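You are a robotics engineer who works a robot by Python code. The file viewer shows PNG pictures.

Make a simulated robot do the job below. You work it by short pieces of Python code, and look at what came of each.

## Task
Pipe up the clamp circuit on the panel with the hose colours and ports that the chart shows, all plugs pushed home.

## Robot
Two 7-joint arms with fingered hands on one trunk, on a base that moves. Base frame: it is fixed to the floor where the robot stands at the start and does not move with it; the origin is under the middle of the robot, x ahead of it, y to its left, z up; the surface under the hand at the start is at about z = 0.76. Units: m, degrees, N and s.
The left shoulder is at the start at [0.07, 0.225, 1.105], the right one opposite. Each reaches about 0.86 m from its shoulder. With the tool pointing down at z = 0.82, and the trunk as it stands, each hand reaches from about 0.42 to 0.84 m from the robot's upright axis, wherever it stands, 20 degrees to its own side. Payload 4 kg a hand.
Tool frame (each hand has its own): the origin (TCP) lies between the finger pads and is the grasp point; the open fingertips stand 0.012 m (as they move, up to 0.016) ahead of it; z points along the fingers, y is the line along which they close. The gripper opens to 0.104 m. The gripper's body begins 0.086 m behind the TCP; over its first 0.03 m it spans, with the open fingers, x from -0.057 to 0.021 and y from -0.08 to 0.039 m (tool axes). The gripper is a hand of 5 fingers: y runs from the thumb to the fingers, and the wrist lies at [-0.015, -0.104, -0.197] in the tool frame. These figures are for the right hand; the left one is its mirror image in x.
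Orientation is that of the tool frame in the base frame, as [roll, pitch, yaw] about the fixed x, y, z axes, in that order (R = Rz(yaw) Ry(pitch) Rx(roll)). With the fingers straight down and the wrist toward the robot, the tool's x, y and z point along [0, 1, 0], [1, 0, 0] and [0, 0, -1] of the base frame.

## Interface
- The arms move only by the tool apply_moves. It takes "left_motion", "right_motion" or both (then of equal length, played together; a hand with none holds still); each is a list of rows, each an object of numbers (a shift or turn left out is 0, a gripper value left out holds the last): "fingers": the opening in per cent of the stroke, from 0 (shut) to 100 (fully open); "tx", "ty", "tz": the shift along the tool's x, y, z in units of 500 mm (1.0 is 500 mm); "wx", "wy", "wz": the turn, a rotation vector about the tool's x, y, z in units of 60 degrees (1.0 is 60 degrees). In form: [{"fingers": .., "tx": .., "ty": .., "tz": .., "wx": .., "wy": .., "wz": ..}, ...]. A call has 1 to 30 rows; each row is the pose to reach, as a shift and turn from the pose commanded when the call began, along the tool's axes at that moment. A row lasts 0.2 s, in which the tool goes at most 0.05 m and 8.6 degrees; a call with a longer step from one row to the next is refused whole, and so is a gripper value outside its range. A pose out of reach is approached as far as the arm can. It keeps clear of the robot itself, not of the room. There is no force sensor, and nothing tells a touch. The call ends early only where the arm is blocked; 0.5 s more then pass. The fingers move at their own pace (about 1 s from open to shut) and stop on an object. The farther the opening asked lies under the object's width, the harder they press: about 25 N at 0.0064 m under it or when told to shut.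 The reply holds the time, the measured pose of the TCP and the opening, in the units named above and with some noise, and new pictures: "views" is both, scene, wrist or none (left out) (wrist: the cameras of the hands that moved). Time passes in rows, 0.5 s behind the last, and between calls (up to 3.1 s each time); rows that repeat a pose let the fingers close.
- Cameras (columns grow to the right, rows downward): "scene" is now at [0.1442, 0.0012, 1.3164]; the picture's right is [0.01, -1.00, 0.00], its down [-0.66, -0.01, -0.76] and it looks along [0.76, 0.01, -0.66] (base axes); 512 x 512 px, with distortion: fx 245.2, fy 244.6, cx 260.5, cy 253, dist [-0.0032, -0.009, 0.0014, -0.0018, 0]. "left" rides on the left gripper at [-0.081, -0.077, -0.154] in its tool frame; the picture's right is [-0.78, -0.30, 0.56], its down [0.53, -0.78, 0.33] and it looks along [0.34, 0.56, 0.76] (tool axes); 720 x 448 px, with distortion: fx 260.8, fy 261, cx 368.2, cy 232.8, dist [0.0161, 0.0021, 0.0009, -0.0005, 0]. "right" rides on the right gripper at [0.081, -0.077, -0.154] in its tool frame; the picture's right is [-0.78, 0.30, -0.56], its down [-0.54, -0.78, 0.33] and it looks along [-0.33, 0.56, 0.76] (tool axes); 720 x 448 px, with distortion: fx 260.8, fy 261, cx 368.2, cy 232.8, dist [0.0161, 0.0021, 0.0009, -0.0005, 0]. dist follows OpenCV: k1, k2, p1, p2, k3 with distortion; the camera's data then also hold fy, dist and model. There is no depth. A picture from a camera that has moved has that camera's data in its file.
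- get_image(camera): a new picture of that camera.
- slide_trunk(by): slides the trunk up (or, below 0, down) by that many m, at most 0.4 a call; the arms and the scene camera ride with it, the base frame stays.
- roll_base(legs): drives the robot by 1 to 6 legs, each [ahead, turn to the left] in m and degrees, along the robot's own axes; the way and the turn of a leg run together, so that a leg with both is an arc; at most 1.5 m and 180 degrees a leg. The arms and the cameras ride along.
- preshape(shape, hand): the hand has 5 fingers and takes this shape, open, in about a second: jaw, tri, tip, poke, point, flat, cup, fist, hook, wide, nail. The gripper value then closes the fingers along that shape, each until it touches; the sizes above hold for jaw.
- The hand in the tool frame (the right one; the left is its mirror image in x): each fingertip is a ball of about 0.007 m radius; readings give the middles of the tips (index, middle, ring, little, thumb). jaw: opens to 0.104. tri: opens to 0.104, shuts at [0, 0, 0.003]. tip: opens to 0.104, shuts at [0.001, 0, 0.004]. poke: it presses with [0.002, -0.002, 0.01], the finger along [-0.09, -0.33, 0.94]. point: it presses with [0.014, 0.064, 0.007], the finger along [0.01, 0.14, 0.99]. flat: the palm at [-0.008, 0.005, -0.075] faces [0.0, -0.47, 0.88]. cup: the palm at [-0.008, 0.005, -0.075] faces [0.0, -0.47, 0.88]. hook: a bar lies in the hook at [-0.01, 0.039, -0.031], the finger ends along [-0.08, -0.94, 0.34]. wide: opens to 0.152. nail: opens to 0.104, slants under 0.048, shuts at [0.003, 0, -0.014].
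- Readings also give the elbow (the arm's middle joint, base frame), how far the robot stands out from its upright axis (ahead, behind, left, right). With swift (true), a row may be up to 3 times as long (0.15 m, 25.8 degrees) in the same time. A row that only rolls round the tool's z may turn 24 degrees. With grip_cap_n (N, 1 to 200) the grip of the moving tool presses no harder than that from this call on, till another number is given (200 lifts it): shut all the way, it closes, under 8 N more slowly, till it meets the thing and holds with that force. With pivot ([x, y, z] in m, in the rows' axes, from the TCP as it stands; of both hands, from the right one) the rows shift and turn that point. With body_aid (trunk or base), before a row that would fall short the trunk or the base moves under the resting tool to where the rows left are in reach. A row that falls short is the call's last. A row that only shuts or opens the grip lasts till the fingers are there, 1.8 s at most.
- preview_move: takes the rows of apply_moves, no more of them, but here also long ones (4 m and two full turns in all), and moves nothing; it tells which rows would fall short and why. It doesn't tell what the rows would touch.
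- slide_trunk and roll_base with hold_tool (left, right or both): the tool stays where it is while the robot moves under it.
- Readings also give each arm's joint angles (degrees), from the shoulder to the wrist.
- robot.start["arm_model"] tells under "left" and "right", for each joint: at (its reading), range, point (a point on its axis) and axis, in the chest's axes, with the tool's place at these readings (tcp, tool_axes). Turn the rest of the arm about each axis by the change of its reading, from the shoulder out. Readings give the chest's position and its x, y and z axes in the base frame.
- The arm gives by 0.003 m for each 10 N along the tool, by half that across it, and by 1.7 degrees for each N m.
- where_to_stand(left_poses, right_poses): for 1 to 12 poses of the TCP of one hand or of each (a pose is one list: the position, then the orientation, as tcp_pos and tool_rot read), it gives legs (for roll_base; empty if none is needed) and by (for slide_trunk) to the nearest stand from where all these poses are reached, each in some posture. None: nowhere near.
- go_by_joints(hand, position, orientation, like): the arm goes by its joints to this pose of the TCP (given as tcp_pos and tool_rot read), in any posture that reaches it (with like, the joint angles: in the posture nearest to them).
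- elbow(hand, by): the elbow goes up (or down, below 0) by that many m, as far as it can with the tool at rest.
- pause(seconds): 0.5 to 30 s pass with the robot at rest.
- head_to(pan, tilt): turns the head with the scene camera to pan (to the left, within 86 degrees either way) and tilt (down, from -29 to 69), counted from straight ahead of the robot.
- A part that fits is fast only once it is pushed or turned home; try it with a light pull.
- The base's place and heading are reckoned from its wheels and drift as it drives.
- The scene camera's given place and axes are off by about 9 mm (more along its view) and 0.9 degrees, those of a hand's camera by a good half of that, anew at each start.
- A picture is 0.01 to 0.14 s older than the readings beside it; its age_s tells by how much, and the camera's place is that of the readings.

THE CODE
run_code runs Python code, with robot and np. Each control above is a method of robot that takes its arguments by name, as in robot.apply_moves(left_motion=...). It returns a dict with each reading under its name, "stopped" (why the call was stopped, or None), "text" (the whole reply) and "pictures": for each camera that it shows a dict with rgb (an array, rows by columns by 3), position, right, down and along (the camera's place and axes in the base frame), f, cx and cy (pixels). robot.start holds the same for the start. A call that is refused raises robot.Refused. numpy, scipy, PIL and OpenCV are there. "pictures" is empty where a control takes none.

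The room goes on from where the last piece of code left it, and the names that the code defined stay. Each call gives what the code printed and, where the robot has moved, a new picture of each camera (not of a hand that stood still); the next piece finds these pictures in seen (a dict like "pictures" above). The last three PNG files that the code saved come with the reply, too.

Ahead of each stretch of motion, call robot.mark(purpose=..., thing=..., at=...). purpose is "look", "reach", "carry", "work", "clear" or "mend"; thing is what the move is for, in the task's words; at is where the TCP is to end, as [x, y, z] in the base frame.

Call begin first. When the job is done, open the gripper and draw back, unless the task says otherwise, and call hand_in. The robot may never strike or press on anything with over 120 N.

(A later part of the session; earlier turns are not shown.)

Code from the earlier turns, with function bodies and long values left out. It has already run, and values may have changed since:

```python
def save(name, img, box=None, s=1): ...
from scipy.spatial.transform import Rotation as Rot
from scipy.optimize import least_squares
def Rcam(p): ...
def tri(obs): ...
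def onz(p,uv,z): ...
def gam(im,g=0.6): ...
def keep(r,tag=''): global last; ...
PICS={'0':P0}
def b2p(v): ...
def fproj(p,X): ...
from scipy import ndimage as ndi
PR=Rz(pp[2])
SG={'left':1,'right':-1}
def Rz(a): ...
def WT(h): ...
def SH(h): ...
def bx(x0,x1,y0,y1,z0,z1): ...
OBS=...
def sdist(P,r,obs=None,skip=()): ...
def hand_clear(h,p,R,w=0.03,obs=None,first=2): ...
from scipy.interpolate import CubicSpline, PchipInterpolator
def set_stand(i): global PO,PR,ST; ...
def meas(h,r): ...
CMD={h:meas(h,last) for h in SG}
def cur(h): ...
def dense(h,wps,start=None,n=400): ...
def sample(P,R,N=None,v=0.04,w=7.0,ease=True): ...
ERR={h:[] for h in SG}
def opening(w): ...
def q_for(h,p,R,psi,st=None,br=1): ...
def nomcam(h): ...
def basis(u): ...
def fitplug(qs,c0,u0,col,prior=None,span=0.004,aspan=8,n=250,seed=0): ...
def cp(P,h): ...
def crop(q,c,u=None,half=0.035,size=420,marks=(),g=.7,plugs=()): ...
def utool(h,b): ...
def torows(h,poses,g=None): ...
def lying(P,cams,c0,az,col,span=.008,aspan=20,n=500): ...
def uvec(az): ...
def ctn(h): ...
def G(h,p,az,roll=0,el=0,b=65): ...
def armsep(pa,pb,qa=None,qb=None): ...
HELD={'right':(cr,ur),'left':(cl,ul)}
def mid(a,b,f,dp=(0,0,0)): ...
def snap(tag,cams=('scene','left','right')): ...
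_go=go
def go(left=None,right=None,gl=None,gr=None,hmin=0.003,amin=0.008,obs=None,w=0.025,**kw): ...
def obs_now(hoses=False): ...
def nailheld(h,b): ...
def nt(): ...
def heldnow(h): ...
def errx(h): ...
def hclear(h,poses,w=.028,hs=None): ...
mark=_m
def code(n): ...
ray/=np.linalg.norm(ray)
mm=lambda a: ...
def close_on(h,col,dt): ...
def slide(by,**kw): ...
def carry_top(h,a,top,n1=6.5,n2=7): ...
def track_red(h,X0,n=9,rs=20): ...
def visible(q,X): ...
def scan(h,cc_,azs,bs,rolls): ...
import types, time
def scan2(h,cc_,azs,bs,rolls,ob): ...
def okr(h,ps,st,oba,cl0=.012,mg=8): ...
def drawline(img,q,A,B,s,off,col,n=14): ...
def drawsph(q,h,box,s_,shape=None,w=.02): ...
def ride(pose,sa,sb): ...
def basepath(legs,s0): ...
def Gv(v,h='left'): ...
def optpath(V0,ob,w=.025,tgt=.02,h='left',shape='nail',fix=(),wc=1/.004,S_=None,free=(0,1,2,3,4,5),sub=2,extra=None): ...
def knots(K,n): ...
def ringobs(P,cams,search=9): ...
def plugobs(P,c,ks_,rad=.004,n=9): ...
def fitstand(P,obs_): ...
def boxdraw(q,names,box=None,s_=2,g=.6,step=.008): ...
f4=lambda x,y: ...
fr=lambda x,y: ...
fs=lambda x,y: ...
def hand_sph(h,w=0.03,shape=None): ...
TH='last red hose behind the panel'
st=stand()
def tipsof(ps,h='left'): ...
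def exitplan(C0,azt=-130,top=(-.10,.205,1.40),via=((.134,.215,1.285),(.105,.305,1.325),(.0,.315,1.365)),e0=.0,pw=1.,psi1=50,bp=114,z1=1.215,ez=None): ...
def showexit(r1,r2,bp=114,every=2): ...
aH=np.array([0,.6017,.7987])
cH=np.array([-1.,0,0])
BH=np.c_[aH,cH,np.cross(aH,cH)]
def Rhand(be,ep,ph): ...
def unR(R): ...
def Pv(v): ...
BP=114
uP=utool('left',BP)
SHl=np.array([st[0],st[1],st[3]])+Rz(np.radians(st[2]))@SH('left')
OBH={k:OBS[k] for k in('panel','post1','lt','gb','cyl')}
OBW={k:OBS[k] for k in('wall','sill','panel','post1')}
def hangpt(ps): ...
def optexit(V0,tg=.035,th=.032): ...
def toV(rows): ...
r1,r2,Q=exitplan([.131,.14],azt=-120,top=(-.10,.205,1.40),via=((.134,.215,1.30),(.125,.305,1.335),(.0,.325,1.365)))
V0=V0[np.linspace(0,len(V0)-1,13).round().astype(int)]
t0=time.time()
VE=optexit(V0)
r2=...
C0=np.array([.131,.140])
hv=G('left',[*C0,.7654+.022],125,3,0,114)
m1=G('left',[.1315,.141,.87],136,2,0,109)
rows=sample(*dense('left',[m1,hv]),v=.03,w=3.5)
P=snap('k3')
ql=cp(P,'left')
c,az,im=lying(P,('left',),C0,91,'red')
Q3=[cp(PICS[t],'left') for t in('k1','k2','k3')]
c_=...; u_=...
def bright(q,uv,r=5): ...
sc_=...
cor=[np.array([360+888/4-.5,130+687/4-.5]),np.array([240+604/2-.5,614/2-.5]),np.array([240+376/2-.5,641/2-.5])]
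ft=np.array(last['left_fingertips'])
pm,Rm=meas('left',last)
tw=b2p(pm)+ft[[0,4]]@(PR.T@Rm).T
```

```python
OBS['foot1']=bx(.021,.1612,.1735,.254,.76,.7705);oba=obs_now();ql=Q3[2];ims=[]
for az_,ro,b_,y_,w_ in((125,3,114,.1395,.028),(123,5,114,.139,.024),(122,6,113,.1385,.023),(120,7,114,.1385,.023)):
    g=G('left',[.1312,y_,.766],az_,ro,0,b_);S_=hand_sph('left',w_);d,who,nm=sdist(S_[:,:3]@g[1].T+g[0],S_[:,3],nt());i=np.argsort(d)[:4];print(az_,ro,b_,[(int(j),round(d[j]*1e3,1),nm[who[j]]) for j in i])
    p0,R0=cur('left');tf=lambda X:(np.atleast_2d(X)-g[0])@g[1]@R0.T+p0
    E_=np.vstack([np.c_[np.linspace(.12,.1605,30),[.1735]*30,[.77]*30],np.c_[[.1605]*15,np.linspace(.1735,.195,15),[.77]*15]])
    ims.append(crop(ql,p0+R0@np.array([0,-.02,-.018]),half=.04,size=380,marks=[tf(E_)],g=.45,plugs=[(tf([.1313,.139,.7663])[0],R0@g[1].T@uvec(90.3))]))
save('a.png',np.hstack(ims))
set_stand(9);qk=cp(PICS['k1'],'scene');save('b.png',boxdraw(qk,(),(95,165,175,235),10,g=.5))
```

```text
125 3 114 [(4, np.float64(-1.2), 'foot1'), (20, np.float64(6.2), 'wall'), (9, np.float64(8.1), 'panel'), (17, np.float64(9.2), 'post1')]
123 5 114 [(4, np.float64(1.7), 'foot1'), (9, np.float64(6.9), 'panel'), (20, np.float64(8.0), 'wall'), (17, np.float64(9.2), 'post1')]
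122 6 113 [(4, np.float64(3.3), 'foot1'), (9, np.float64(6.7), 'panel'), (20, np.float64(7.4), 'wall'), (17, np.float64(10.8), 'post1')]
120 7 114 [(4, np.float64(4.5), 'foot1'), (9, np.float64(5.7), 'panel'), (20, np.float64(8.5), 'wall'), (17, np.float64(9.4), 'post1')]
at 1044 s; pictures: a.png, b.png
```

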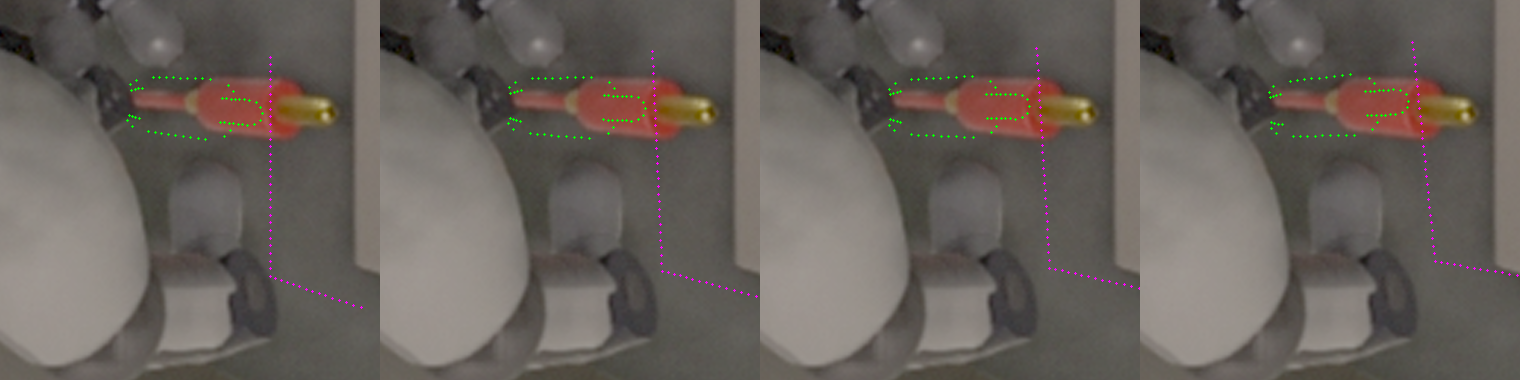

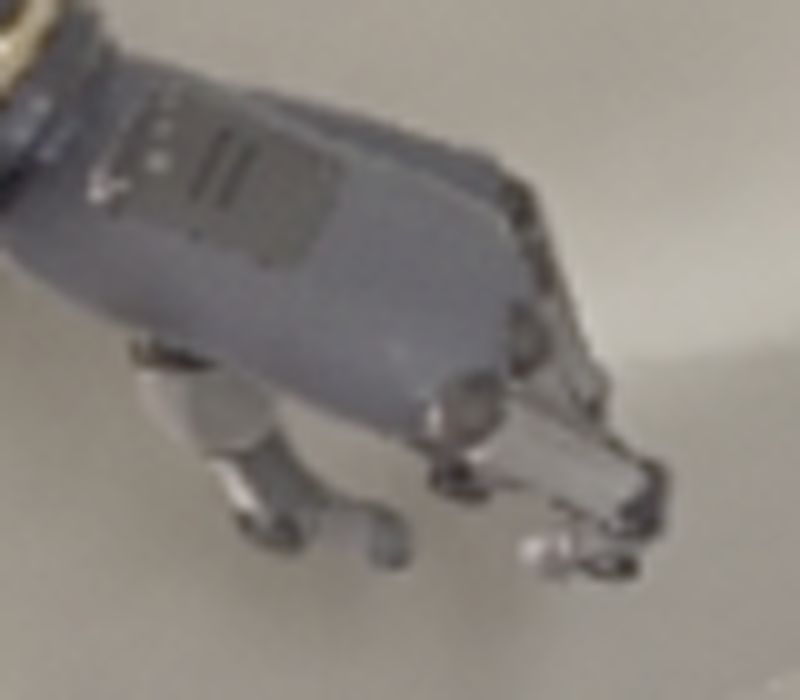

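```python
g=G('left',[.1301,.1393,.7672],123,5,0,114);p0=cur('left')
rows=[(g[0]+[0,0,d],mid(p0,g,f)[1]) for d,f in((.017,.4),(.011,.85),(.005,1),(.0015,1),(0,1))]
ok=go(left=rows,gl=[opening(.024)]*5,w=.024,obs=nt(),hmin=.001,grip_cap_n=3)
def tipview(P,c,u,size=600):
    q=cp(P,'left');ft=np.array(last['left_fingertips']);pm,Rm=meas('left',last);tw=b2p(pm)+ft[[0,4]]@(PR.T@Rm).T;print('tips',tw.round(4).tolist(),tw.mean(0).round(4),ft[[0,4]].tolist());t=np.linspace(0,6.28,40)[:,None];mk=[]
    for x in tw: a,b_=basis((x-q['position'])/np.linalg.norm(x-q['position']));mk.append(x+.007*(np.cos(t)*a+np.sin(t)*b_))
    return crop(q,tw.mean(0),half=.04,size=size,marks=mk,g=.5,plugs=[(c,u)])
P=snap('k4');c,az,im=lying(P,('left',),[.1313,.139],90,'red');save('a.png',tipview(P,c,uvec(az),800))
```

```text
left at [0.1355 0.133  0.7548] err [0.2 0.5 2.9] [-0.   0.1  0.1] q [ 65.  38. -80.  45. -59.  65.  54.] psi 88 arm 16 post1 w 0.0251 z 1.159 t 1045.3
plug [0.1317 0.138  0.766 ] az 90.5 [41.0]
tips [[0.1148, 0.1285, 0.7681], [0.1467, 0.1509, 0.772]] [0.1307 0.1397 0.7701] [[-0.0017, 0.0193, -0.0139], [-0.0027, -0.0199, -0.015]]
at 1045 s; pictures: scene, left, a.png
```

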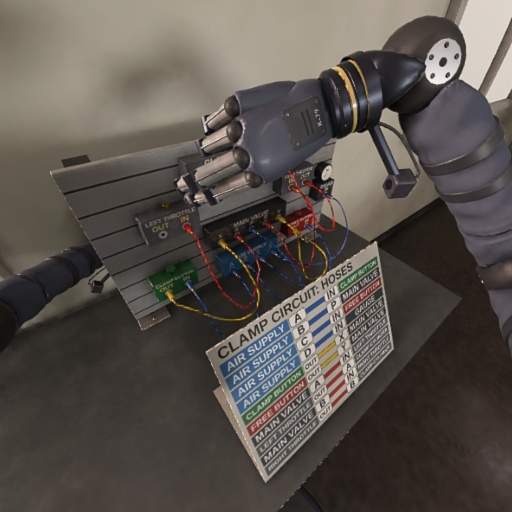

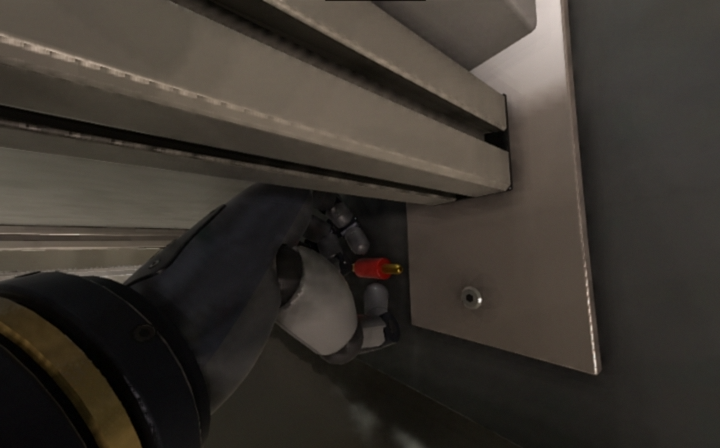

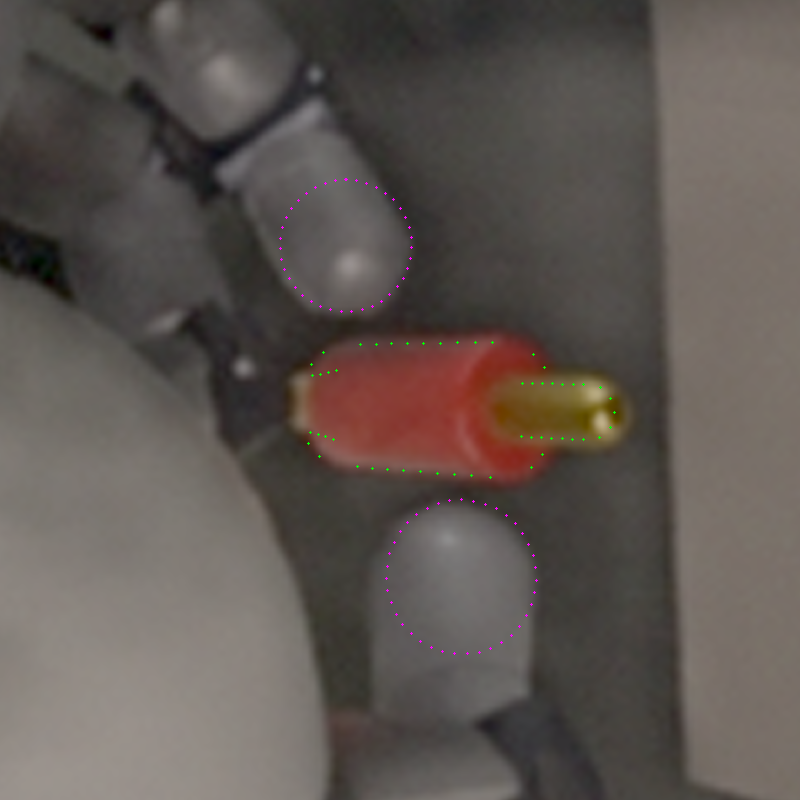

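```python
print(last['text'][:700]);print(last['stopped'])
ps=[]
for i in range(6):
    r=robot.get_image(camera='left');p=r['pictures']['left'];ps.append(b2p(p['position']))
print(r['text'][:300]);t,Rn=nomcam('left');pc,Rc=CMD['left'];print(np.mean(ps,0).round(4),b2p(pc+Rc@t).round(4),np.std(ps,0).round(4))
print(np.degrees(Rot.from_matrix(PR.T@Rcam(p)@(Rc@Rn).T@PR).as_rotvec()).round(2))
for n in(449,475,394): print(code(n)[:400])
```

```text
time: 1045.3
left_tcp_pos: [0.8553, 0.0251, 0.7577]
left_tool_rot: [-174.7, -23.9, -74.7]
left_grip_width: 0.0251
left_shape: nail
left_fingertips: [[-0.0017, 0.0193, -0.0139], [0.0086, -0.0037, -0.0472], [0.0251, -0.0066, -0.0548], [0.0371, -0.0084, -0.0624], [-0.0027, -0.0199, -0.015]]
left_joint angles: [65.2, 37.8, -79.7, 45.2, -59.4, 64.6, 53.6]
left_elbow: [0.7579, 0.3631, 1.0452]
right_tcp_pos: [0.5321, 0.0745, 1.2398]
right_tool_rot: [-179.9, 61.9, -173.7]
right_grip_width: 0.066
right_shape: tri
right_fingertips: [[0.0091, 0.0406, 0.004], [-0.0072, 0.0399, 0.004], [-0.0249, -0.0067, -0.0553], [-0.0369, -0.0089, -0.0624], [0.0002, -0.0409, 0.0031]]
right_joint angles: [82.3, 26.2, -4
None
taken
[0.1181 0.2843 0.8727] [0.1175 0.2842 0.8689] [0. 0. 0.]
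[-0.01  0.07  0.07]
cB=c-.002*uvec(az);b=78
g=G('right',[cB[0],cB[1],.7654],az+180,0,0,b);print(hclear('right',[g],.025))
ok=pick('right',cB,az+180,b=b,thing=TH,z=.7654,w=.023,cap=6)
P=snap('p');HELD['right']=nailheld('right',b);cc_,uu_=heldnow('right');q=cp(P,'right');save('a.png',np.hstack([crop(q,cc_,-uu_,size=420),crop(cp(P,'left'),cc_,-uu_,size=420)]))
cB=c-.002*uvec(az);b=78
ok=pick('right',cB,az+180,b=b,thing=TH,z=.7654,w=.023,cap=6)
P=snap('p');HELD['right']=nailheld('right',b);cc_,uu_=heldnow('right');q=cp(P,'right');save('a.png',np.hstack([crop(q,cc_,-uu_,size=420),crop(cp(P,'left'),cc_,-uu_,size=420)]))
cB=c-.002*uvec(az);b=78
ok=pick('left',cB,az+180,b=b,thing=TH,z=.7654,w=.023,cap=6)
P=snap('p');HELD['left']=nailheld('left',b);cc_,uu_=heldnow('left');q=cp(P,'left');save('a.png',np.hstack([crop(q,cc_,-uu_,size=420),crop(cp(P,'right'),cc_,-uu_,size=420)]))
at 1045 s; pictures: none, as the robot has not moved
```

```python
for h in SG:
    E_=np.array(ERR[h])*1e3;print(h,len(E_),[(int(i),E_[i].round(1).tolist()) for i in np.nonzero((E_[:,2]>1.3)&(E_[:,2]>np.abs(E_[:,:2]).max(1)))[0]])
g_=cur('left');S_=hand_sph('left',.025);pm,Rm=meas('left',last);p_,R_=b2p(pm),PR.T@Rm;Pw=S_[:,:3]@R_.T+p_;d,who,nm=sdist(Pw,S_[:,3],oba);i=np.argsort(d)[:8];print([(int(j),round(d[j]*1e3,1),nm[who[j]]) for j in i])
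qq=[cp(PICS[t],'left') for t in('k2','k3','k4')]
c_,u_,s=fitplug(qq,[.1313,.14,.768],uvec(90.3),'red',prior=lambda c,u:(u[2]/.01)**2,span=.003,aspan=4,n=300);print(c_.round(4),u_.round(3),s)
save('a.png',crop(qq[2],p_+R_@np.array([0,-.0,-.018]),half=.06,size=1000,g=.38))
```

```text
left 190 [(1, [0.7, -1.1, 1.6]), (4, [0.4, -1.1, 2.4]), (14, [-0.7, 1.2, 3.5]), (28, [0.0, -0.1, 2.2]), (51, [-1.4, -2.6, 2.6]), (52, [1.0, 0.4, 1.4]), (53, [-0.7, -1.1, 2.2]), (75, [1.6, 0.5, 1.7]), (101, [1.6, 0.7, 2.0]), (120, [1.1, -1.1, 1.5]), (125, [-0.1, -0.8, 2.7]), (189, [0.3, 0.5, 2.9])]
right 175 [(0, [-0.8, -1.0, 1.6]), (11, [-0.1, -1.4, 2.0]), (55, [0.1, -0.6, 1.3]), (84, [-1.0, -1.1, 1.4]), (99, [0.6, 0.9, 1.3]), (103, [0.1, -0.9, 1.5]), (137, [-0.1, -0.0, 2.1]), (156, [0.2, 0.0, 2.3])]
[(0, np.float64(1.7), 'table'), (2, np.float64(4.1), 'table'), (4, np.float64(4.1), 'foot1'), (1, np.float64(4.6), 'table'), (9, np.float64(6.0), 'panel'), (17, np.float64(8.0), 'post1'), (20, np.float64(8.6), 'wall'), (3, np.float64(13.5), 'panel')]
[0.1313 0.1403 0.7684] [-0.003  1.    -0.   ] [np.float64(66.0), np.float64(46.0), np.float64(41.0)]
at 1045 s; pictures: a.png
```

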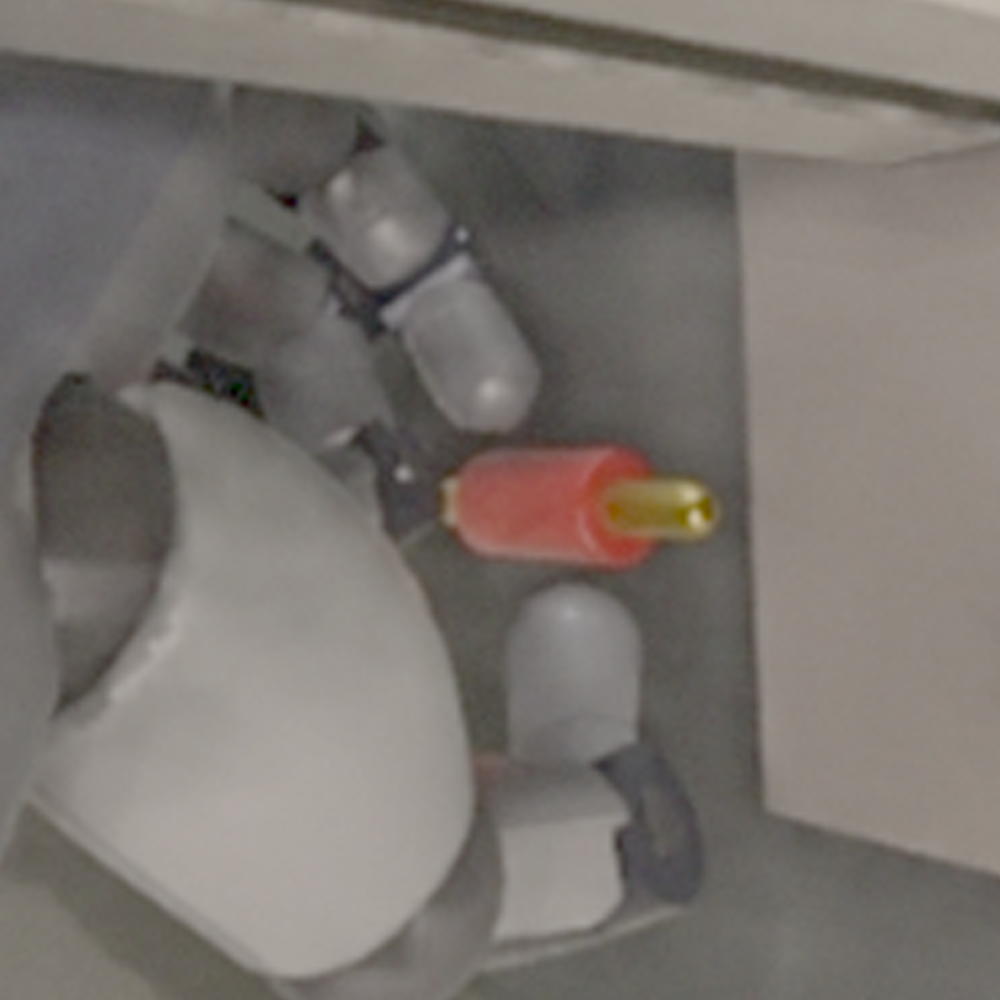

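```python
g1=G('left',[.1305,.1395,.7685],123,5,0,114)
for x_,y_,az_,b_ in((.134,.135,133,112),(.136,.133,133,114),(.136,.133,135,112),(.138,.132,134,115)):
    g2=G('left',[x_,y_,.7675],az_,0.5,0,b_);o_=[]
    for w_ in(.013,.023):
        S_=hand_sph('left',w_);d,who,nm=sdist(S_[:,:3]@g2[1].T+g2[0],S_[:,3],nt());i=np.argsort(d)[:3];o_.append([(int(j),round(float(d[j]*1e3),1),nm[who[j]]) for j in i])
    print(x_,y_,az_,b_,o_)
g2=G('left',[.136,.133,.7678],134,1,0,113)
rows=[g1]*6+[mid(g1,g2,f) for f in(.1,.32,.6,.85,1)]
print([int(1e3*hand_clear('left',*x,.015,nt())[0]) for x in rows])
mark('work','plug of the last red hose (turn it square to the pinch)',g2[0])
ok=go(left=rows,gl=0,w=.015,obs=nt(),hmin=.001,grip_cap_n=3)
P=snap('k5');c,az,im=lying(P,('left',),[.136,.132],120,'red',aspan=25);save('a.png',tipview(P,c,uvec(az),800))
```

```text
0.134 0.135 133 112 [[(4, 2.6, 'foot1'), (20, 8.3, 'wall'), (9, 13.6, 'panel')], [(4, -0.1, 'foot1'), (20, 8.3, 'wall'), (9, 13.6, 'panel')]]
0.136 0.133 133 114 [[(4, 4.0, 'foot1'), (20, 10.4, 'wall'), (9, 14.3, 'panel')], [(4, 1.2, 'foot1'), (20, 10.4, 'wall'), (9, 14.3, 'panel')]]
0.136 0.133 135 112 [[(4, 3.7, 'foot1'), (20, 10.1, 'wall'), (9, 15.7, 'panel')], [(4, 0.8, 'foot1'), (20, 10.1, 'wall'), (9, 15.7, 'panel')]]
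0.138 0.132 134 115 [[(4, 4.4, 'foot1'), (20, 12.5, 'wall'), (17, 14.8, 'post1')], [(4, 1.7, 'foot1'), (20, 12.5, 'wall'), (17, 14.8, 'post1')]]
[4, 4, 4, 4, 4, 4, 4, 4, 3, 3, 3]
left at [0.1417 0.1274 0.7552] err [-0.7  0.9  1.4] [ 0.2  0.1 -0.2] q [ 64.  39. -79.  46. -58.  59.  62.] psi 87 arm 20 post1 w 0.0098 z 1.159 t 1047.8
plug [0.1342 0.1392 0.766 ] az 126.6 [42.0]
tips [[0.1274, 0.1263, 0.7678], [0.1444, 0.1441, 0.7704]] [0.1359 0.1352 0.7691] [[-0.003, 0.011, -0.0136], [-0.0032, -0.0136, -0.016]]
at 1048 s; pictures: scene, left, a.png
```

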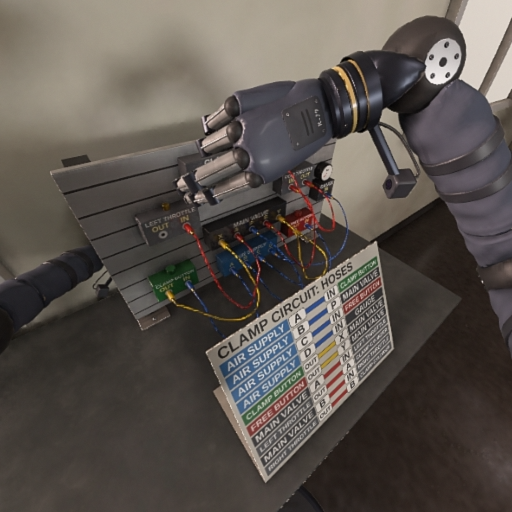

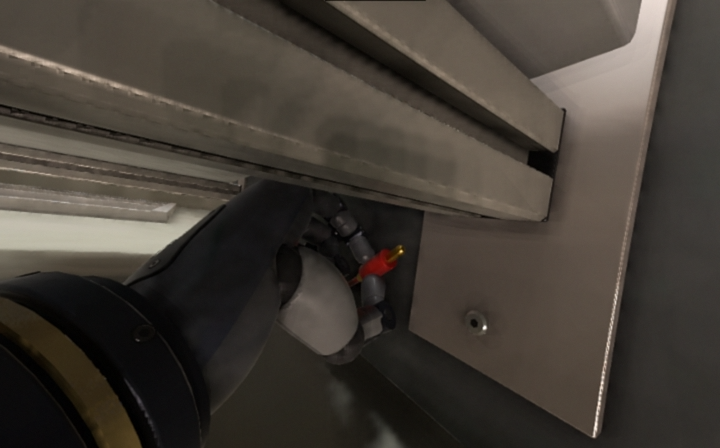

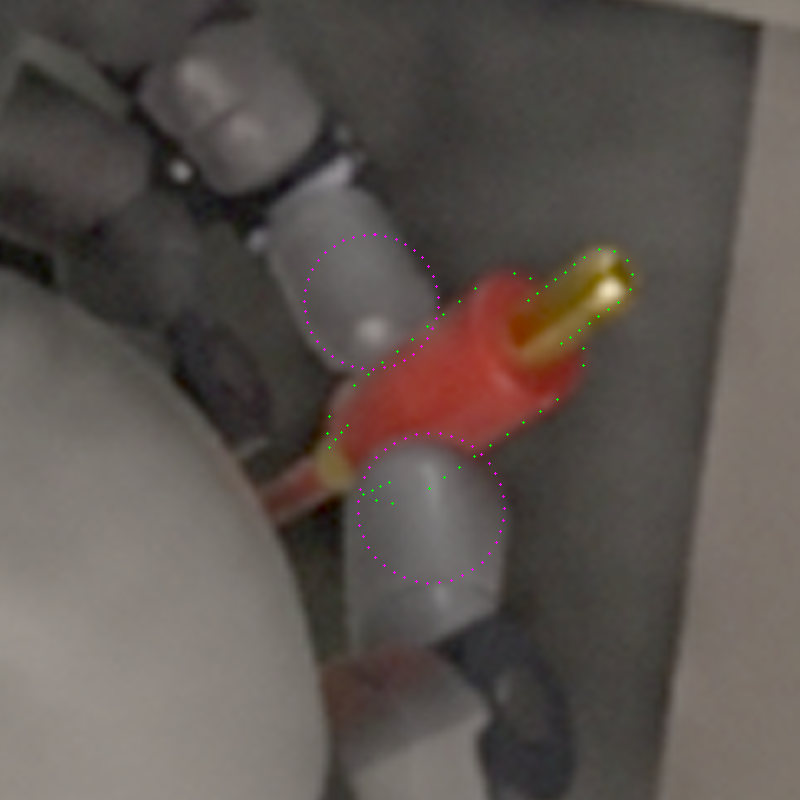

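```python
for az_,b_ in((130,113),(130,115),(132,113),(132,114),(134,112)):
    g=G('left',[.1345,.1365,.7675],az_,0,0,b_);S_=hand_sph('left',.02);d,who,nm=sdist(S_[:,:3]@g[1].T+g[0],S_[:,3],nt());i=np.argsort(d)[:4];print(az_,b_,[(int(j),round(float(d[j]*1e3),1),nm[who[j]]) for j in i])
BP=113;CP=[.1345,.1365];g=G('left',[*CP,.7654],132,0,0,BP);p0=cur('left');ga=(g[0]+[0,0,.003],g[1]);pa=(p0[0]+[0,0,.0008],p0[1])
mark('reach',TH,g[0])
rows=[pa,pa,mid(pa,ga,.5),ga,(g[0]+[0,0,.001],g[1]),g]
ok=go(left=rows+[g]*5,gl=[opening(.02)]*6+[0]*5,w=.02,obs=nt(),hmin=-.004,grip_cap_n=6)
P=snap('k6');c,az,im=lying(P,('left',),[.134,.139],128,'red',aspan=15);save('a.png',tipview(P,c,uvec(az),800))
```

```text
130 113 [(4, 0.2, 'foot1'), (20, 3.0, 'wall'), (9, 13.9, 'panel'), (17, 14.4, 'post1')]
130 115 [(4, -0.1, 'foot1'), (20, 6.9, 'wall'), (17, 11.4, 'post1'), (9, 12.6, 'panel')]
132 113 [(4, -0.5, 'foot1'), (20, 6.8, 'wall'), (17, 13.5, 'post1'), (9, 13.8, 'panel')]
132 114 [(4, -0.6, 'foot1'), (20, 8.8, 'wall'), (17, 12.0, 'post1'), (9, 13.2, 'panel')]
134 112 [(4, -1.0, 'foot1'), (20, 8.6, 'wall'), (17, 14.1, 'post1'), (9, 14.5, 'panel')]
left at [0.1399 0.1305 0.7528] err [-2.3  0.7  2.9] [ 0.  0. -0.] q [ 63.  38. -78.  45. -56.  61.  59.] psi 87 arm 24 post1 w 0.0105 z 1.158 t 1051.3
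plug [0.1309 0.1425 0.766 ] az 122.3 [43.0]
tips [[0.124, 0.1298, 0.7671], [0.1414, 0.1466, 0.7688]] [0.1327 0.1382 0.768 ] [[-0.003, 0.011, -0.0136], [-0.0031, -0.0131, -0.0155]]
at 1051 s; pictures: scene, left, a.png
```

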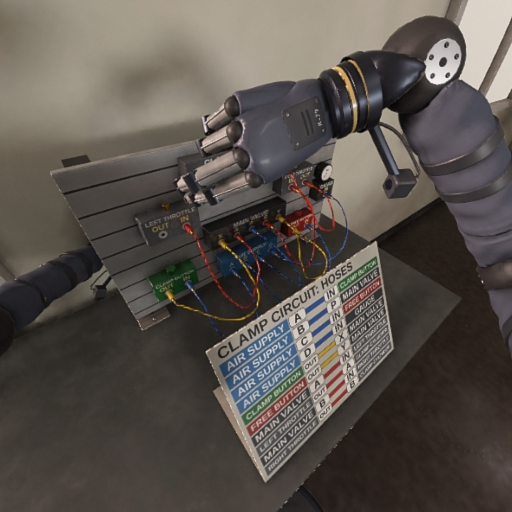

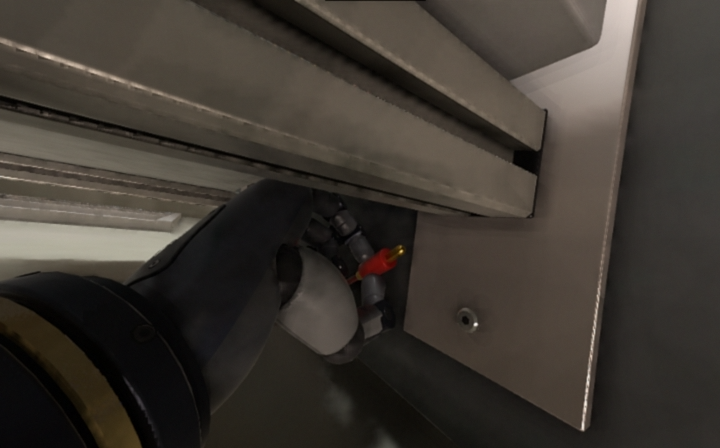

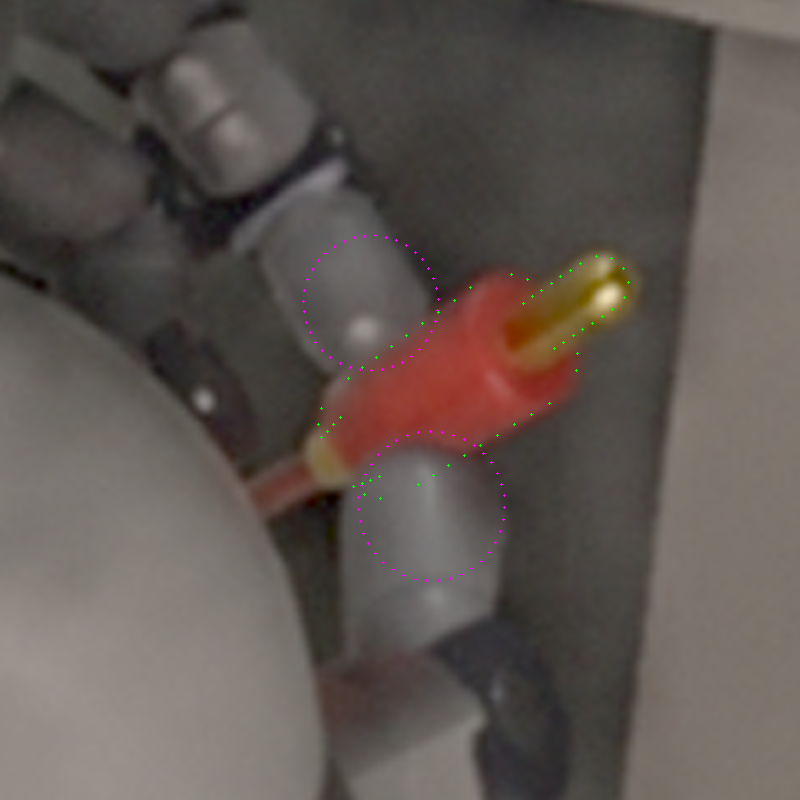

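```python
uP=utool('left',BP);g=cur('left')
g1=G('left',[.1325,.140,.86],137,1.5,0,109);g2=G('left',[.1315,.143,1.1],138,2,0,108);g3=G('left',[.1315,.150,1.215],138,2,0,108)
ra=[(g[0]+[0,0,d],g[1]) for d in(.002,.005,.010,.018,.03)]
dd=dense('left',[g1,g2,g3],start=ra[-1]);fr_=np.cumsum([.018,.027,.036,.044,.046,.046,.046,.046,.046,.036,.022,.008]);fr_/=fr_[-1];Pd,Rd=dd;sl=np.r_[0,np.cumsum(np.linalg.norm(np.diff(Pd,axis=0),axis=1))];ii=np.interp(fr_*sl[-1],sl,np.arange(len(Pd)))
r1=ra+[(Pd[int(round(i))],Rd[int(round(i))].as_matrix()) for i in ii]
VE2=VE.copy();VE2[-1,3:]=unR(G('left',VE[-1,:3],-120,0,90,BP)[1])+[0,0,360];ip=PchipInterpolator(np.arange(13),VE2)
def pend(rows,z0=1.275,om=4.9,ze=.02):
    H=np.array([hangpt(x) for x in rows]+[hangpt(rows[-1])]*8);t=np.arange(len(H))*.2;ts=np.arange(0,t[-1],.01);Hs=np.array([np.interp(ts,t,H[:,j]) for j in range(3)]).T;x=None
    for hh in Hs:
        if x is None:
            if hh[2]>z0: x=hh[:2].copy();v=np.zeros(2)
            continue
        v+=(om*om*(hh[:2]-x)-2*ze*om*v)*.01;x+=v*.01
    return np.sqrt((x-H[-1,:2])**2+(v/om)**2)
best=[]
for n in(28,29,30):
    for a in(2,3,4,5):
        for b_ in(4,5,6,7,8,9,10,12):
            t=np.linspace(0,n,n*20+1);w=np.minimum(np.minimum(t/a,1),(n-t)/b_);c_=np.cumsum(w);c_/=c_[-1];rows=[Pv(ip(12*x)) for x in c_[20::20]];am=pend([r1[-1]]+rows);best.append((np.linalg.norm(am),n,a,b_,am,rows))
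best.sort(key=lambda x:x[0]);print([(round(b_[0]*1e3),)+b_[1:4] for b_ in best[:12]]);r2=best[0][5]
print('max step',max(np.linalg.norm(a[0]-b_[0]) for a,b_ in zip(r2,r2[1:])),max(np.degrees(Rot.from_matrix(a[1].T@b_[1]).magnitude()) for a,b_ in zip([r1[-1]]+r2,r2)),[round(float(np.linalg.norm(a[0]-b_[0])),3) for a,b_ in zip(r1,r1[1:])])
showexit(r1,r2,BP,3)
pv=robot.preview_move(left_motion=torows('left',r1[4::3]+r2[::2][:24]+[r2[-1]],None));print(pv['text'][:600])
e=r2[-1];print([(dz,hand_clear('left',e[0]+[0,0,dz],e[1],.013,oba)[0].round(3),armsep((e[0]+[0,0,dz],e[1]),cur('right'),q_for('left',*e,60),np.array(last['right_joint angles'])).round(3)) for dz in(0,.1,.2)])
Hh=np.array([[*tipsof(e)[:2],z] for z in np.arange(.93,1.4,.01)]);print('hose-right hand',hclear('right',[cur('right')],.066,hs=[Hh]))
```

```text
[(1, 30, 5, 6), (1, 29, 3, 6), (2, 29, 2, 6), (2, 30, 4, 6), (2, 28, 2, 6), (2, 29, 4, 6), (3, 30, 4, 7), (3, 29, 2, 7), (3, 29, 3, 7), (3, 30, 5, 7), (3, 30, 3, 6), (3, 30, 3, 7)]
max step 0.027827358194539256 12.461630979238233 [0.003, 0.005, 0.008, 0.012, 0.018, 0.027, 0.036, 0.044, 0.045, 0.046, 0.045, 0.046, 0.045, 0.037, 0.021, 0.008]
0 [0.135 0.137 0.767] pin az 132 el 0 [ 64  38 -80  43 -55  61  58] mg 53 arm 23 hand 1 foot14
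3 [0.135 0.137 0.783] pin az 132 el 0 [ 66  39 -80  46 -55  62  61] mg 53 arm 25 hand 6 wall20
6 [0.133 0.139 0.841] pin az 136 el 3 [ 72  44 -82  56 -59  62  74] mg 52 arm 23 hand 11 wall20
9 [0.132 0.141 0.966] pin az 138 el 4 [ 87  48 -87  63 -58  69  88] mg 45 arm 22 hand 12 post117
12 [0.132 0.143 1.104] pin az 138 el 5 [ 97  45 -77  58 -64  86  97] mg 29 arm 35 hand 12 post117
15 [0.132 0.149 1.207] pin az 138 el 5 [108  38 -77  44 -63  97  97] mg 18 arm 36 hand 14 wall20
18 [0.135 0.15  1.218] pin az 141 el 2 [110  39 -77  48 -64  94  99] mg 21 arm 45 hand 24 wall20
21 [0.15  0.155 1.24 ] pin az 146 el -12 [111  46 -76  64 -77  83 104] mg 32 arm 90 hand 47 wall4
24 [0.162 0.191 1.282] pin az 133 el -20 [116  47 -77  70 -90  88  91] mg 27 arm 128 hand 38 wall4
27 [0.161 0.252 1.315] pin az 103 el -17 [120  56 -76  80 -93  92  62] mg 23 arm 132 hand 43 wall4
30 [0.142 0.311 1.343] pin az 74 el -3 [115  68 -64  92 -95  92  25] mg 23 arm 143 hand 66 sill22
33 [0.106 0.332 1.37 ] pin az 52 el 19 [119  78 -65  99 -88  83 -12] mg 31 arm 123 hand 71 sill9
36 [0.061 0.312 1.393] pin az 38 el 43 [127  81 -73 102 -80  74 -44] mg 41 arm 113 hand 89 sill9
39 [0.009 0.262 1.409] pin az 29 el 65 [118  77 -63 104 -76  69 -69] mg 45 arm 128 hand 146 sill15
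42 [-0.056  0.22   1.409] pin az 17 el 83 [114  72 -56 107 -72  69 -85] mg 46 arm 152 hand 170 panel13
45 [-0.097  0.206  1.401] pin az 12 el 90 [111  70 -52 111 -71  68 -90] mg 46 arm 160 hand 182 panel13
46 [-0.1    0.205  1.4  ] pin az 99 el 90 [111  69 -51 111 -71  68 -90] mg 46 arm 160 hand 183 panel13
17 30 min hand 0.0013
every row is in reach
left fingertips at the last pose, as now bent (base frame): [[0.655, 0.148, 1.401], [0.675, 0.19, 1.407], [0.683, 0.201, 1.394], [0.689, 0.207, 1.386], [0.639, 0.167, 1.401]]
[(0, np.float64(0.183), np.float64(0.161)), (0.1, np.float64(0.24), np.float64(0.231)), (0.2, np.float64(0.24), np.float64(0.311))]
hose-right hand [111]
at 1051 s; pictures: scene
```

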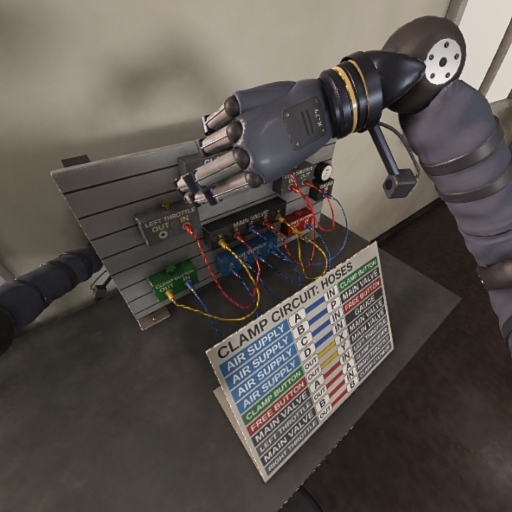

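```python
TH='last red hose';HELD['left']=nailheld('left',BP)
mark('carry',TH,r2[-1][0]+[0,0,.22])
ok=go(left=r1,gl=0,obs=nt(),w=.013,hmin=0.0005)
pa_=robot.get_image(camera='left')['pictures']['left']
if ok and last['left_grip_width']>.007:
    ok=_go(r2,None,0,None,check=False,swift=True);pb_=robot.get_image(camera='left')['pictures']['left']
    if ok and last['left_grip_width']>.007:
        ps_=robot.get_image(camera='scene')['pictures']['scene']
        slide(.22,hold_tool='right')
        P=snap('k7');cc_,uu_=heldnow('left');X0=cc_+[0,0,-.445];print(X0,last['left_fingertips'])
        save('b.png',np.hstack([gam(x['rgb'],.6)[170:370,270:470] for x in(pa_,pb_,P['left'])]),s=2.4)
        X=track_red('right',X0)
    else: print('after r2',last['left_fingertips'])
else: print('after r1',last['left_fingertips'])
```

```text
left at [0.137  0.1457 1.2018] err [-0.9 -0.5 -0.3] [ 0.1 -0.1  0.2] q [110.  38. -78.  45. -62.  97.  97.] psi 73 arm 38 wall w 0.0066 z 1.161 t 1055.2
after r1 [[-0.0039, 0.0086, -0.0157], [0.0078, -0.0043, -0.0525], [0.0251, -0.0063, -0.0613], [0.0359, -0.0083, -0.0669], [-0.003, -0.0114, -0.0163]]
at 1055 s; pictures: scene, left
```

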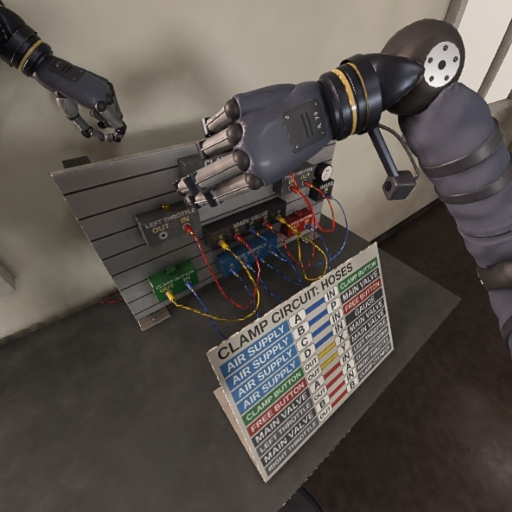

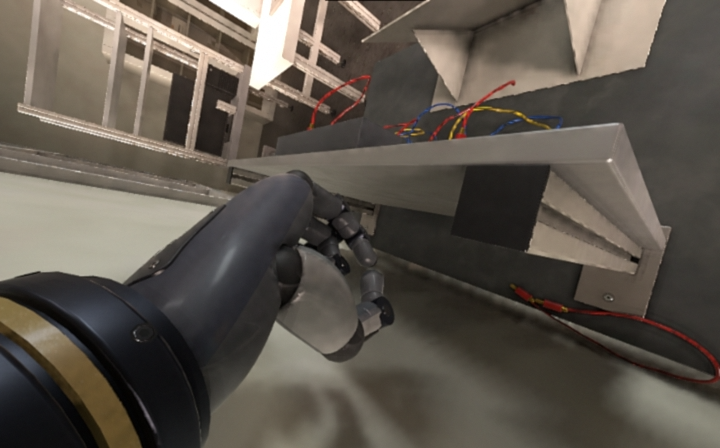

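```python
P=snap('k8');ql=cp(P,'left');qs=cp(P,'scene');qr=cp(P,'right')
save('a.png',boxdraw(ql,('foot1',bx(.1,.201,-.1,.5,.76,.7605)),(480,240,720,410),6,g=.55,step=.012))
save('b.png',np.hstack([gam(pa_['rgb'],.6)[150:420,300:720],gam(ql['rgb'],.6)[150:420,300:720]]),s=1.8)
save('c.png',np.hstack([boxdraw(qs,('foot1',bx(.1,.201,.2,.5,.76,.7605)),(70,270,160,335),8,g=.55,step=.015),boxdraw(qr,('foot1',),(110,190,290,320),4,g=.55,step=.015)]))
```

```text
at 1056 s; pictures: a.png, b.png, c.png
```

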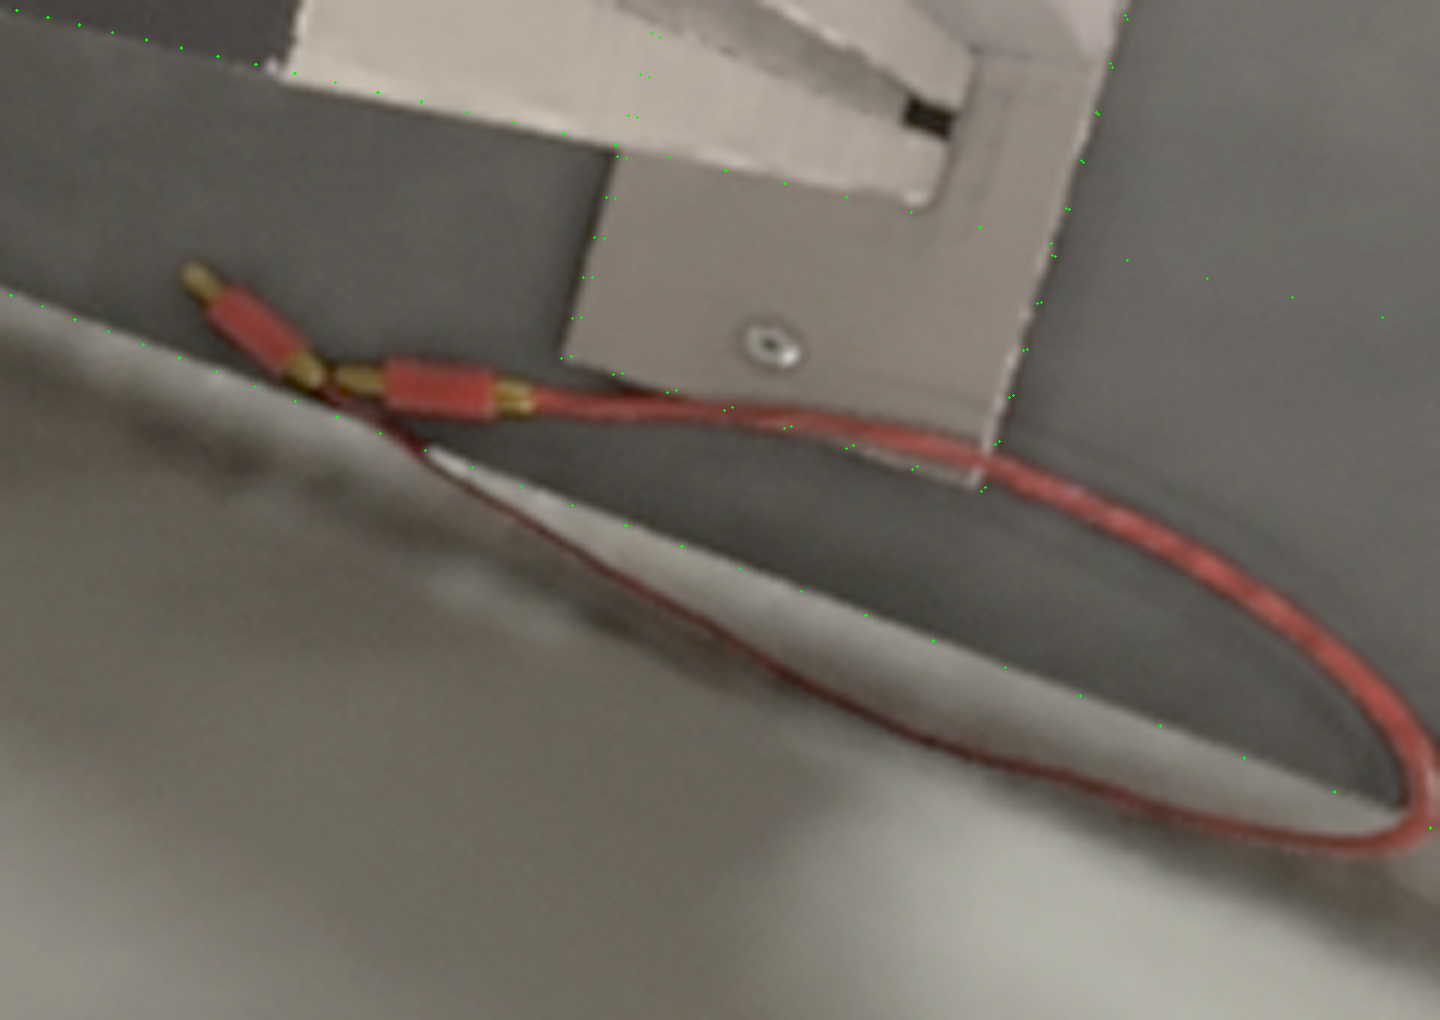

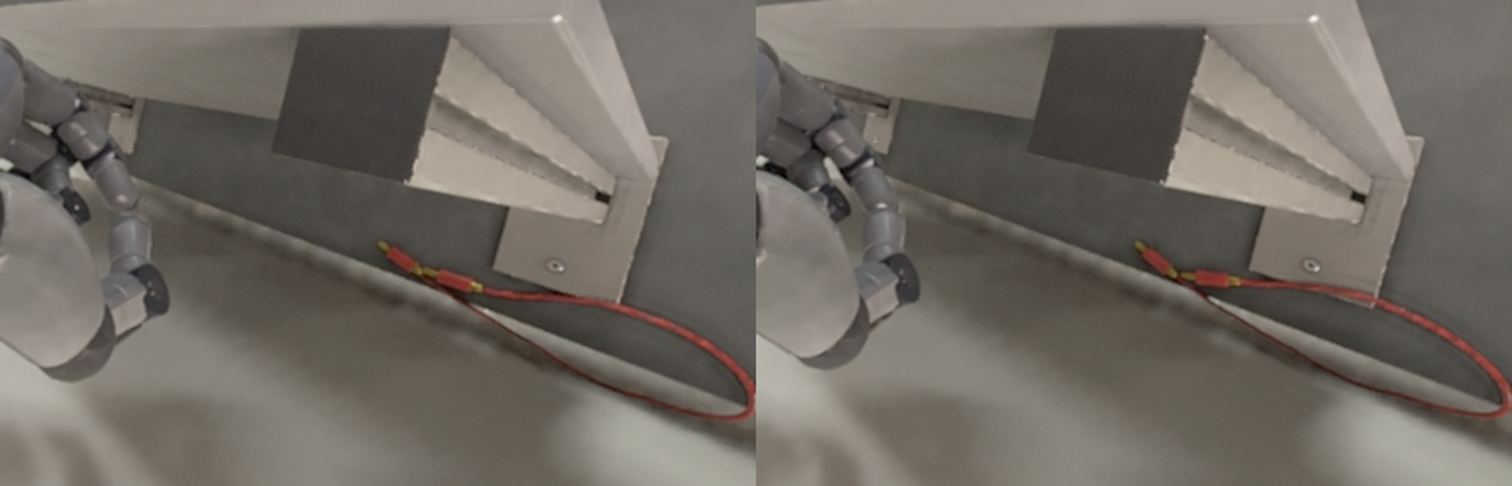

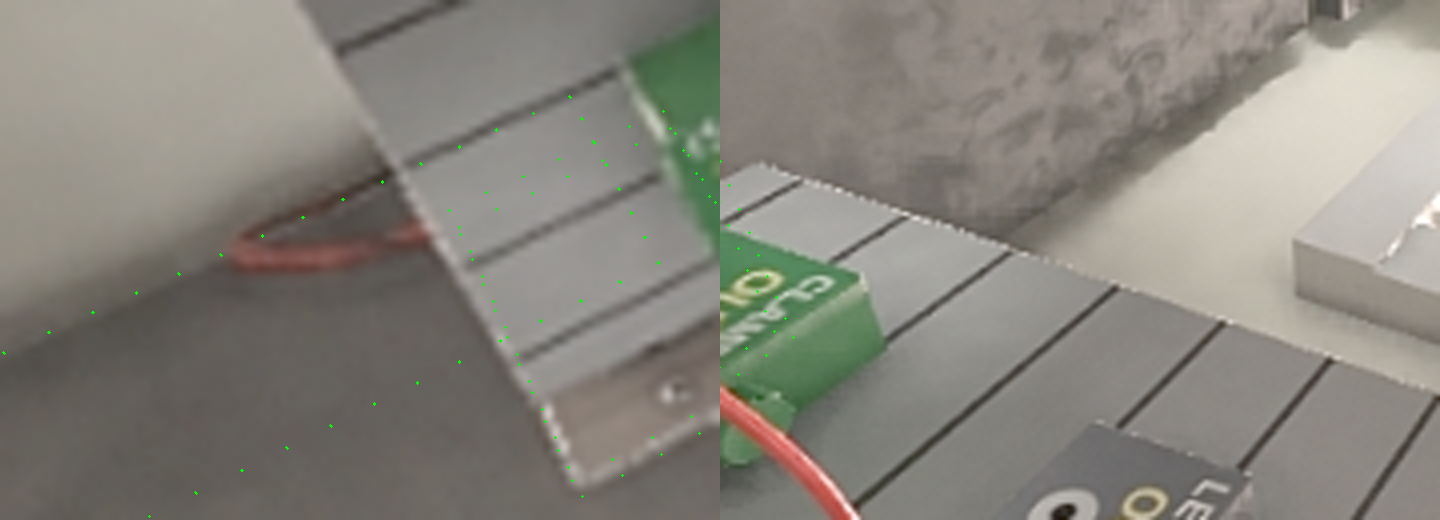

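```python
def avgpic(cam,n=6):
    ps=[robot.get_image(camera=cam)['pictures'][cam]['rgb'].astype(float) for i in range(n)];return np.mean(ps,0)
def redmap(rgb): r=rgb.astype(float);return (r[...,0]-(r[...,1]+r[...,2])/2)/(r.sum(-1)/3+25)
def snapline(q,pts,wd=3.,F=None):
    F=redmap(q['rgb']) if F is None else F;pts=np.array(pts,float);T=np.gradient(pts,axis=0);T/=np.linalg.norm(T,axis=1)[:,None];N=T[:,::-1]*[1,-1];ts=np.linspace(-wd,wd,25);o=[]
    for p_,n_,t_ in zip(pts,N,T):
        v=np.mean([ndi.map_coordinates(F,(p_+s*t_+ts[:,None]*n_).T[::-1],order=1,mode='nearest') for s in(-1,0,1)],0);w=np.maximum(v-(v.max()+v.min())/2,0);o.append(p_+n_*(w@ts)/w.sum())
    return np.array(o)
f6=lambda x,y:[480+x/6-.5,240+y/6-.5]
LA=snapline(ql,[f6(*p) for p in((560,402),(640,408),(720,412),(800,422),(880,438),(960,458),(1040,487),(1120,522),(1200,565),(1270,608),(1330,655),(1380,705),(1415,755),(1425,795),(1405,833),(1350,846),(1270,835),(1180,815),(1080,785),(980,757),(880,718),(780,665),(680,610),(580,555),(480,492),(400,435),(345,398))])
f8=lambda x,y:[70+x/8-.5,270+y/8-.5]
SA=snapline(qs,[f8(*p) for p in((425,235),(390,243),(355,253),(320,260),(285,262),(255,262),(238,255))],2.)
SB=snapline(qs,[f8(*p) for p in((245,238),(275,226),(310,212),(345,197),(375,185))],2.)
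def rayd(q,uv):
    d=ray(q,np.array(uv));d=d[1] if isinstance(d,tuple) else d;return d/np.linalg.norm(d)
def seg_d(p_,L): 
    a,b_=L[:-1],L[1:];t=np.clip(((p_-a)*(b_-a)).sum(1)/((b_-a)**2).sum(1),0,1);return np.linalg.norm(a+t[:,None]*(b_-a)-p_,axis=1).min()
zs=np.arange(.74,.83,.0005)
for i,uv in enumerate(LA):
    Xs=np.array([onz(ql,uv,z_) for z_ in zs]);dd=np.array([seg_d(u_,SA if i<14 else SB) for u_ in fproj(qs,Xs)]);j=dd.argmin();print(i,Xs[j].round(4),dd[j].round(2),'| at .763',onz(ql,uv,.763)[:2].round(3))
cA,azA,im1=lying(P,('left',),onz(ql,f6(440,390),.7675)[:2],-75,'red',aspan=25);cB_,azB,im2=lying(P,('left',),onz(ql,f6(258,328),.7675)[:2],-115,'red',aspan=25);save('a.png',np.hstack([im1,im2]))
```

```text
0 [0.1699 0.1801 0.7945] 32.38 | at .763 [0.174 0.174]
1 [0.1647 0.195  0.7905] 26.74 | at .763 [0.168 0.191]
2 [0.1601 0.2093 0.787 ] 21.3 | at .763 [0.163 0.206]
3 [0.1562 0.2232 0.7845] 15.99 | at .763 [0.158 0.221]
4 [0.1542 0.2366 0.7805] 10.81 | at .763 [0.156 0.235]
5 [0.1539 0.2495 0.776 ] 5.8 | at .763 [0.155 0.249]
6 [0.1558 0.2623 0.7705] 0.94 | at .763 [0.157 0.262]
7 [0.1583 0.2748 0.7705] 0.02 | at .763 [0.159 0.275]
8 [0.1616 0.287  0.7705] 0.0 | at .763 [0.162 0.287]
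9 [0.1662 0.2971 0.771 ] 0.04 | at .763 [0.167 0.297]
10 [0.1716 0.3059 0.771 ] 0.01 | at .763 [0.173 0.306]
11 [0.1781 0.3134 0.77  ] 0.03 | at .763 [0.179 0.314]
12 [0.1861 0.319  0.768 ] 0.01 | at .763 [0.187 0.319]
13 [0.1948 0.3214 0.7615] 0.01 | at .763 [0.195 0.321]
14 [0.2053 0.3216 0.7535] 0.34 | at .763 [0.204 0.321]
15 [0.2138 0.3164 0.7445] 0.01 | at .763 [0.21  0.315]
16 [0.2187 0.3067 0.742 ] 0.0 | at .763 [0.214 0.306]
17 [0.2222 0.2946 0.7425] 0.0 | at .763 [0.218 0.294]
18 [0.2243 0.28   0.7405] 0.02 | at .763 [0.219 0.28 ]
19 [0.2271 0.2644 0.7415] 4.24 | at .763 [0.222 0.265]
20 [0.2264 0.2475 0.748 ] 10.27 | at .763 [0.223 0.248]
21 [0.2224 0.2291 0.7595] 16.8 | at .763 [0.222 0.229]
22 [0.2144 0.2107 0.7765] 23.44 | at .763 [0.217 0.209]
23 [0.2067 0.1921 0.7945] 30.43 | at .763 [0.213 0.187]
24 [0.1976 0.1729 0.816 ] 37.94 | at .763 [0.208 0.162]
25 [0.1872 0.1568 0.8295] 43.98 | at .763 [0.199 0.141]
26 [0.1815 0.1432 0.8295] 48.38 | at .763 [0.193 0.125]
plug [0.1812 0.1482 0.766 ] az -74.7 [57.0]
plug [0.182  0.0982 0.766 ] az -114.1 [54.0]
at 1056 s; pictures: a.png
```

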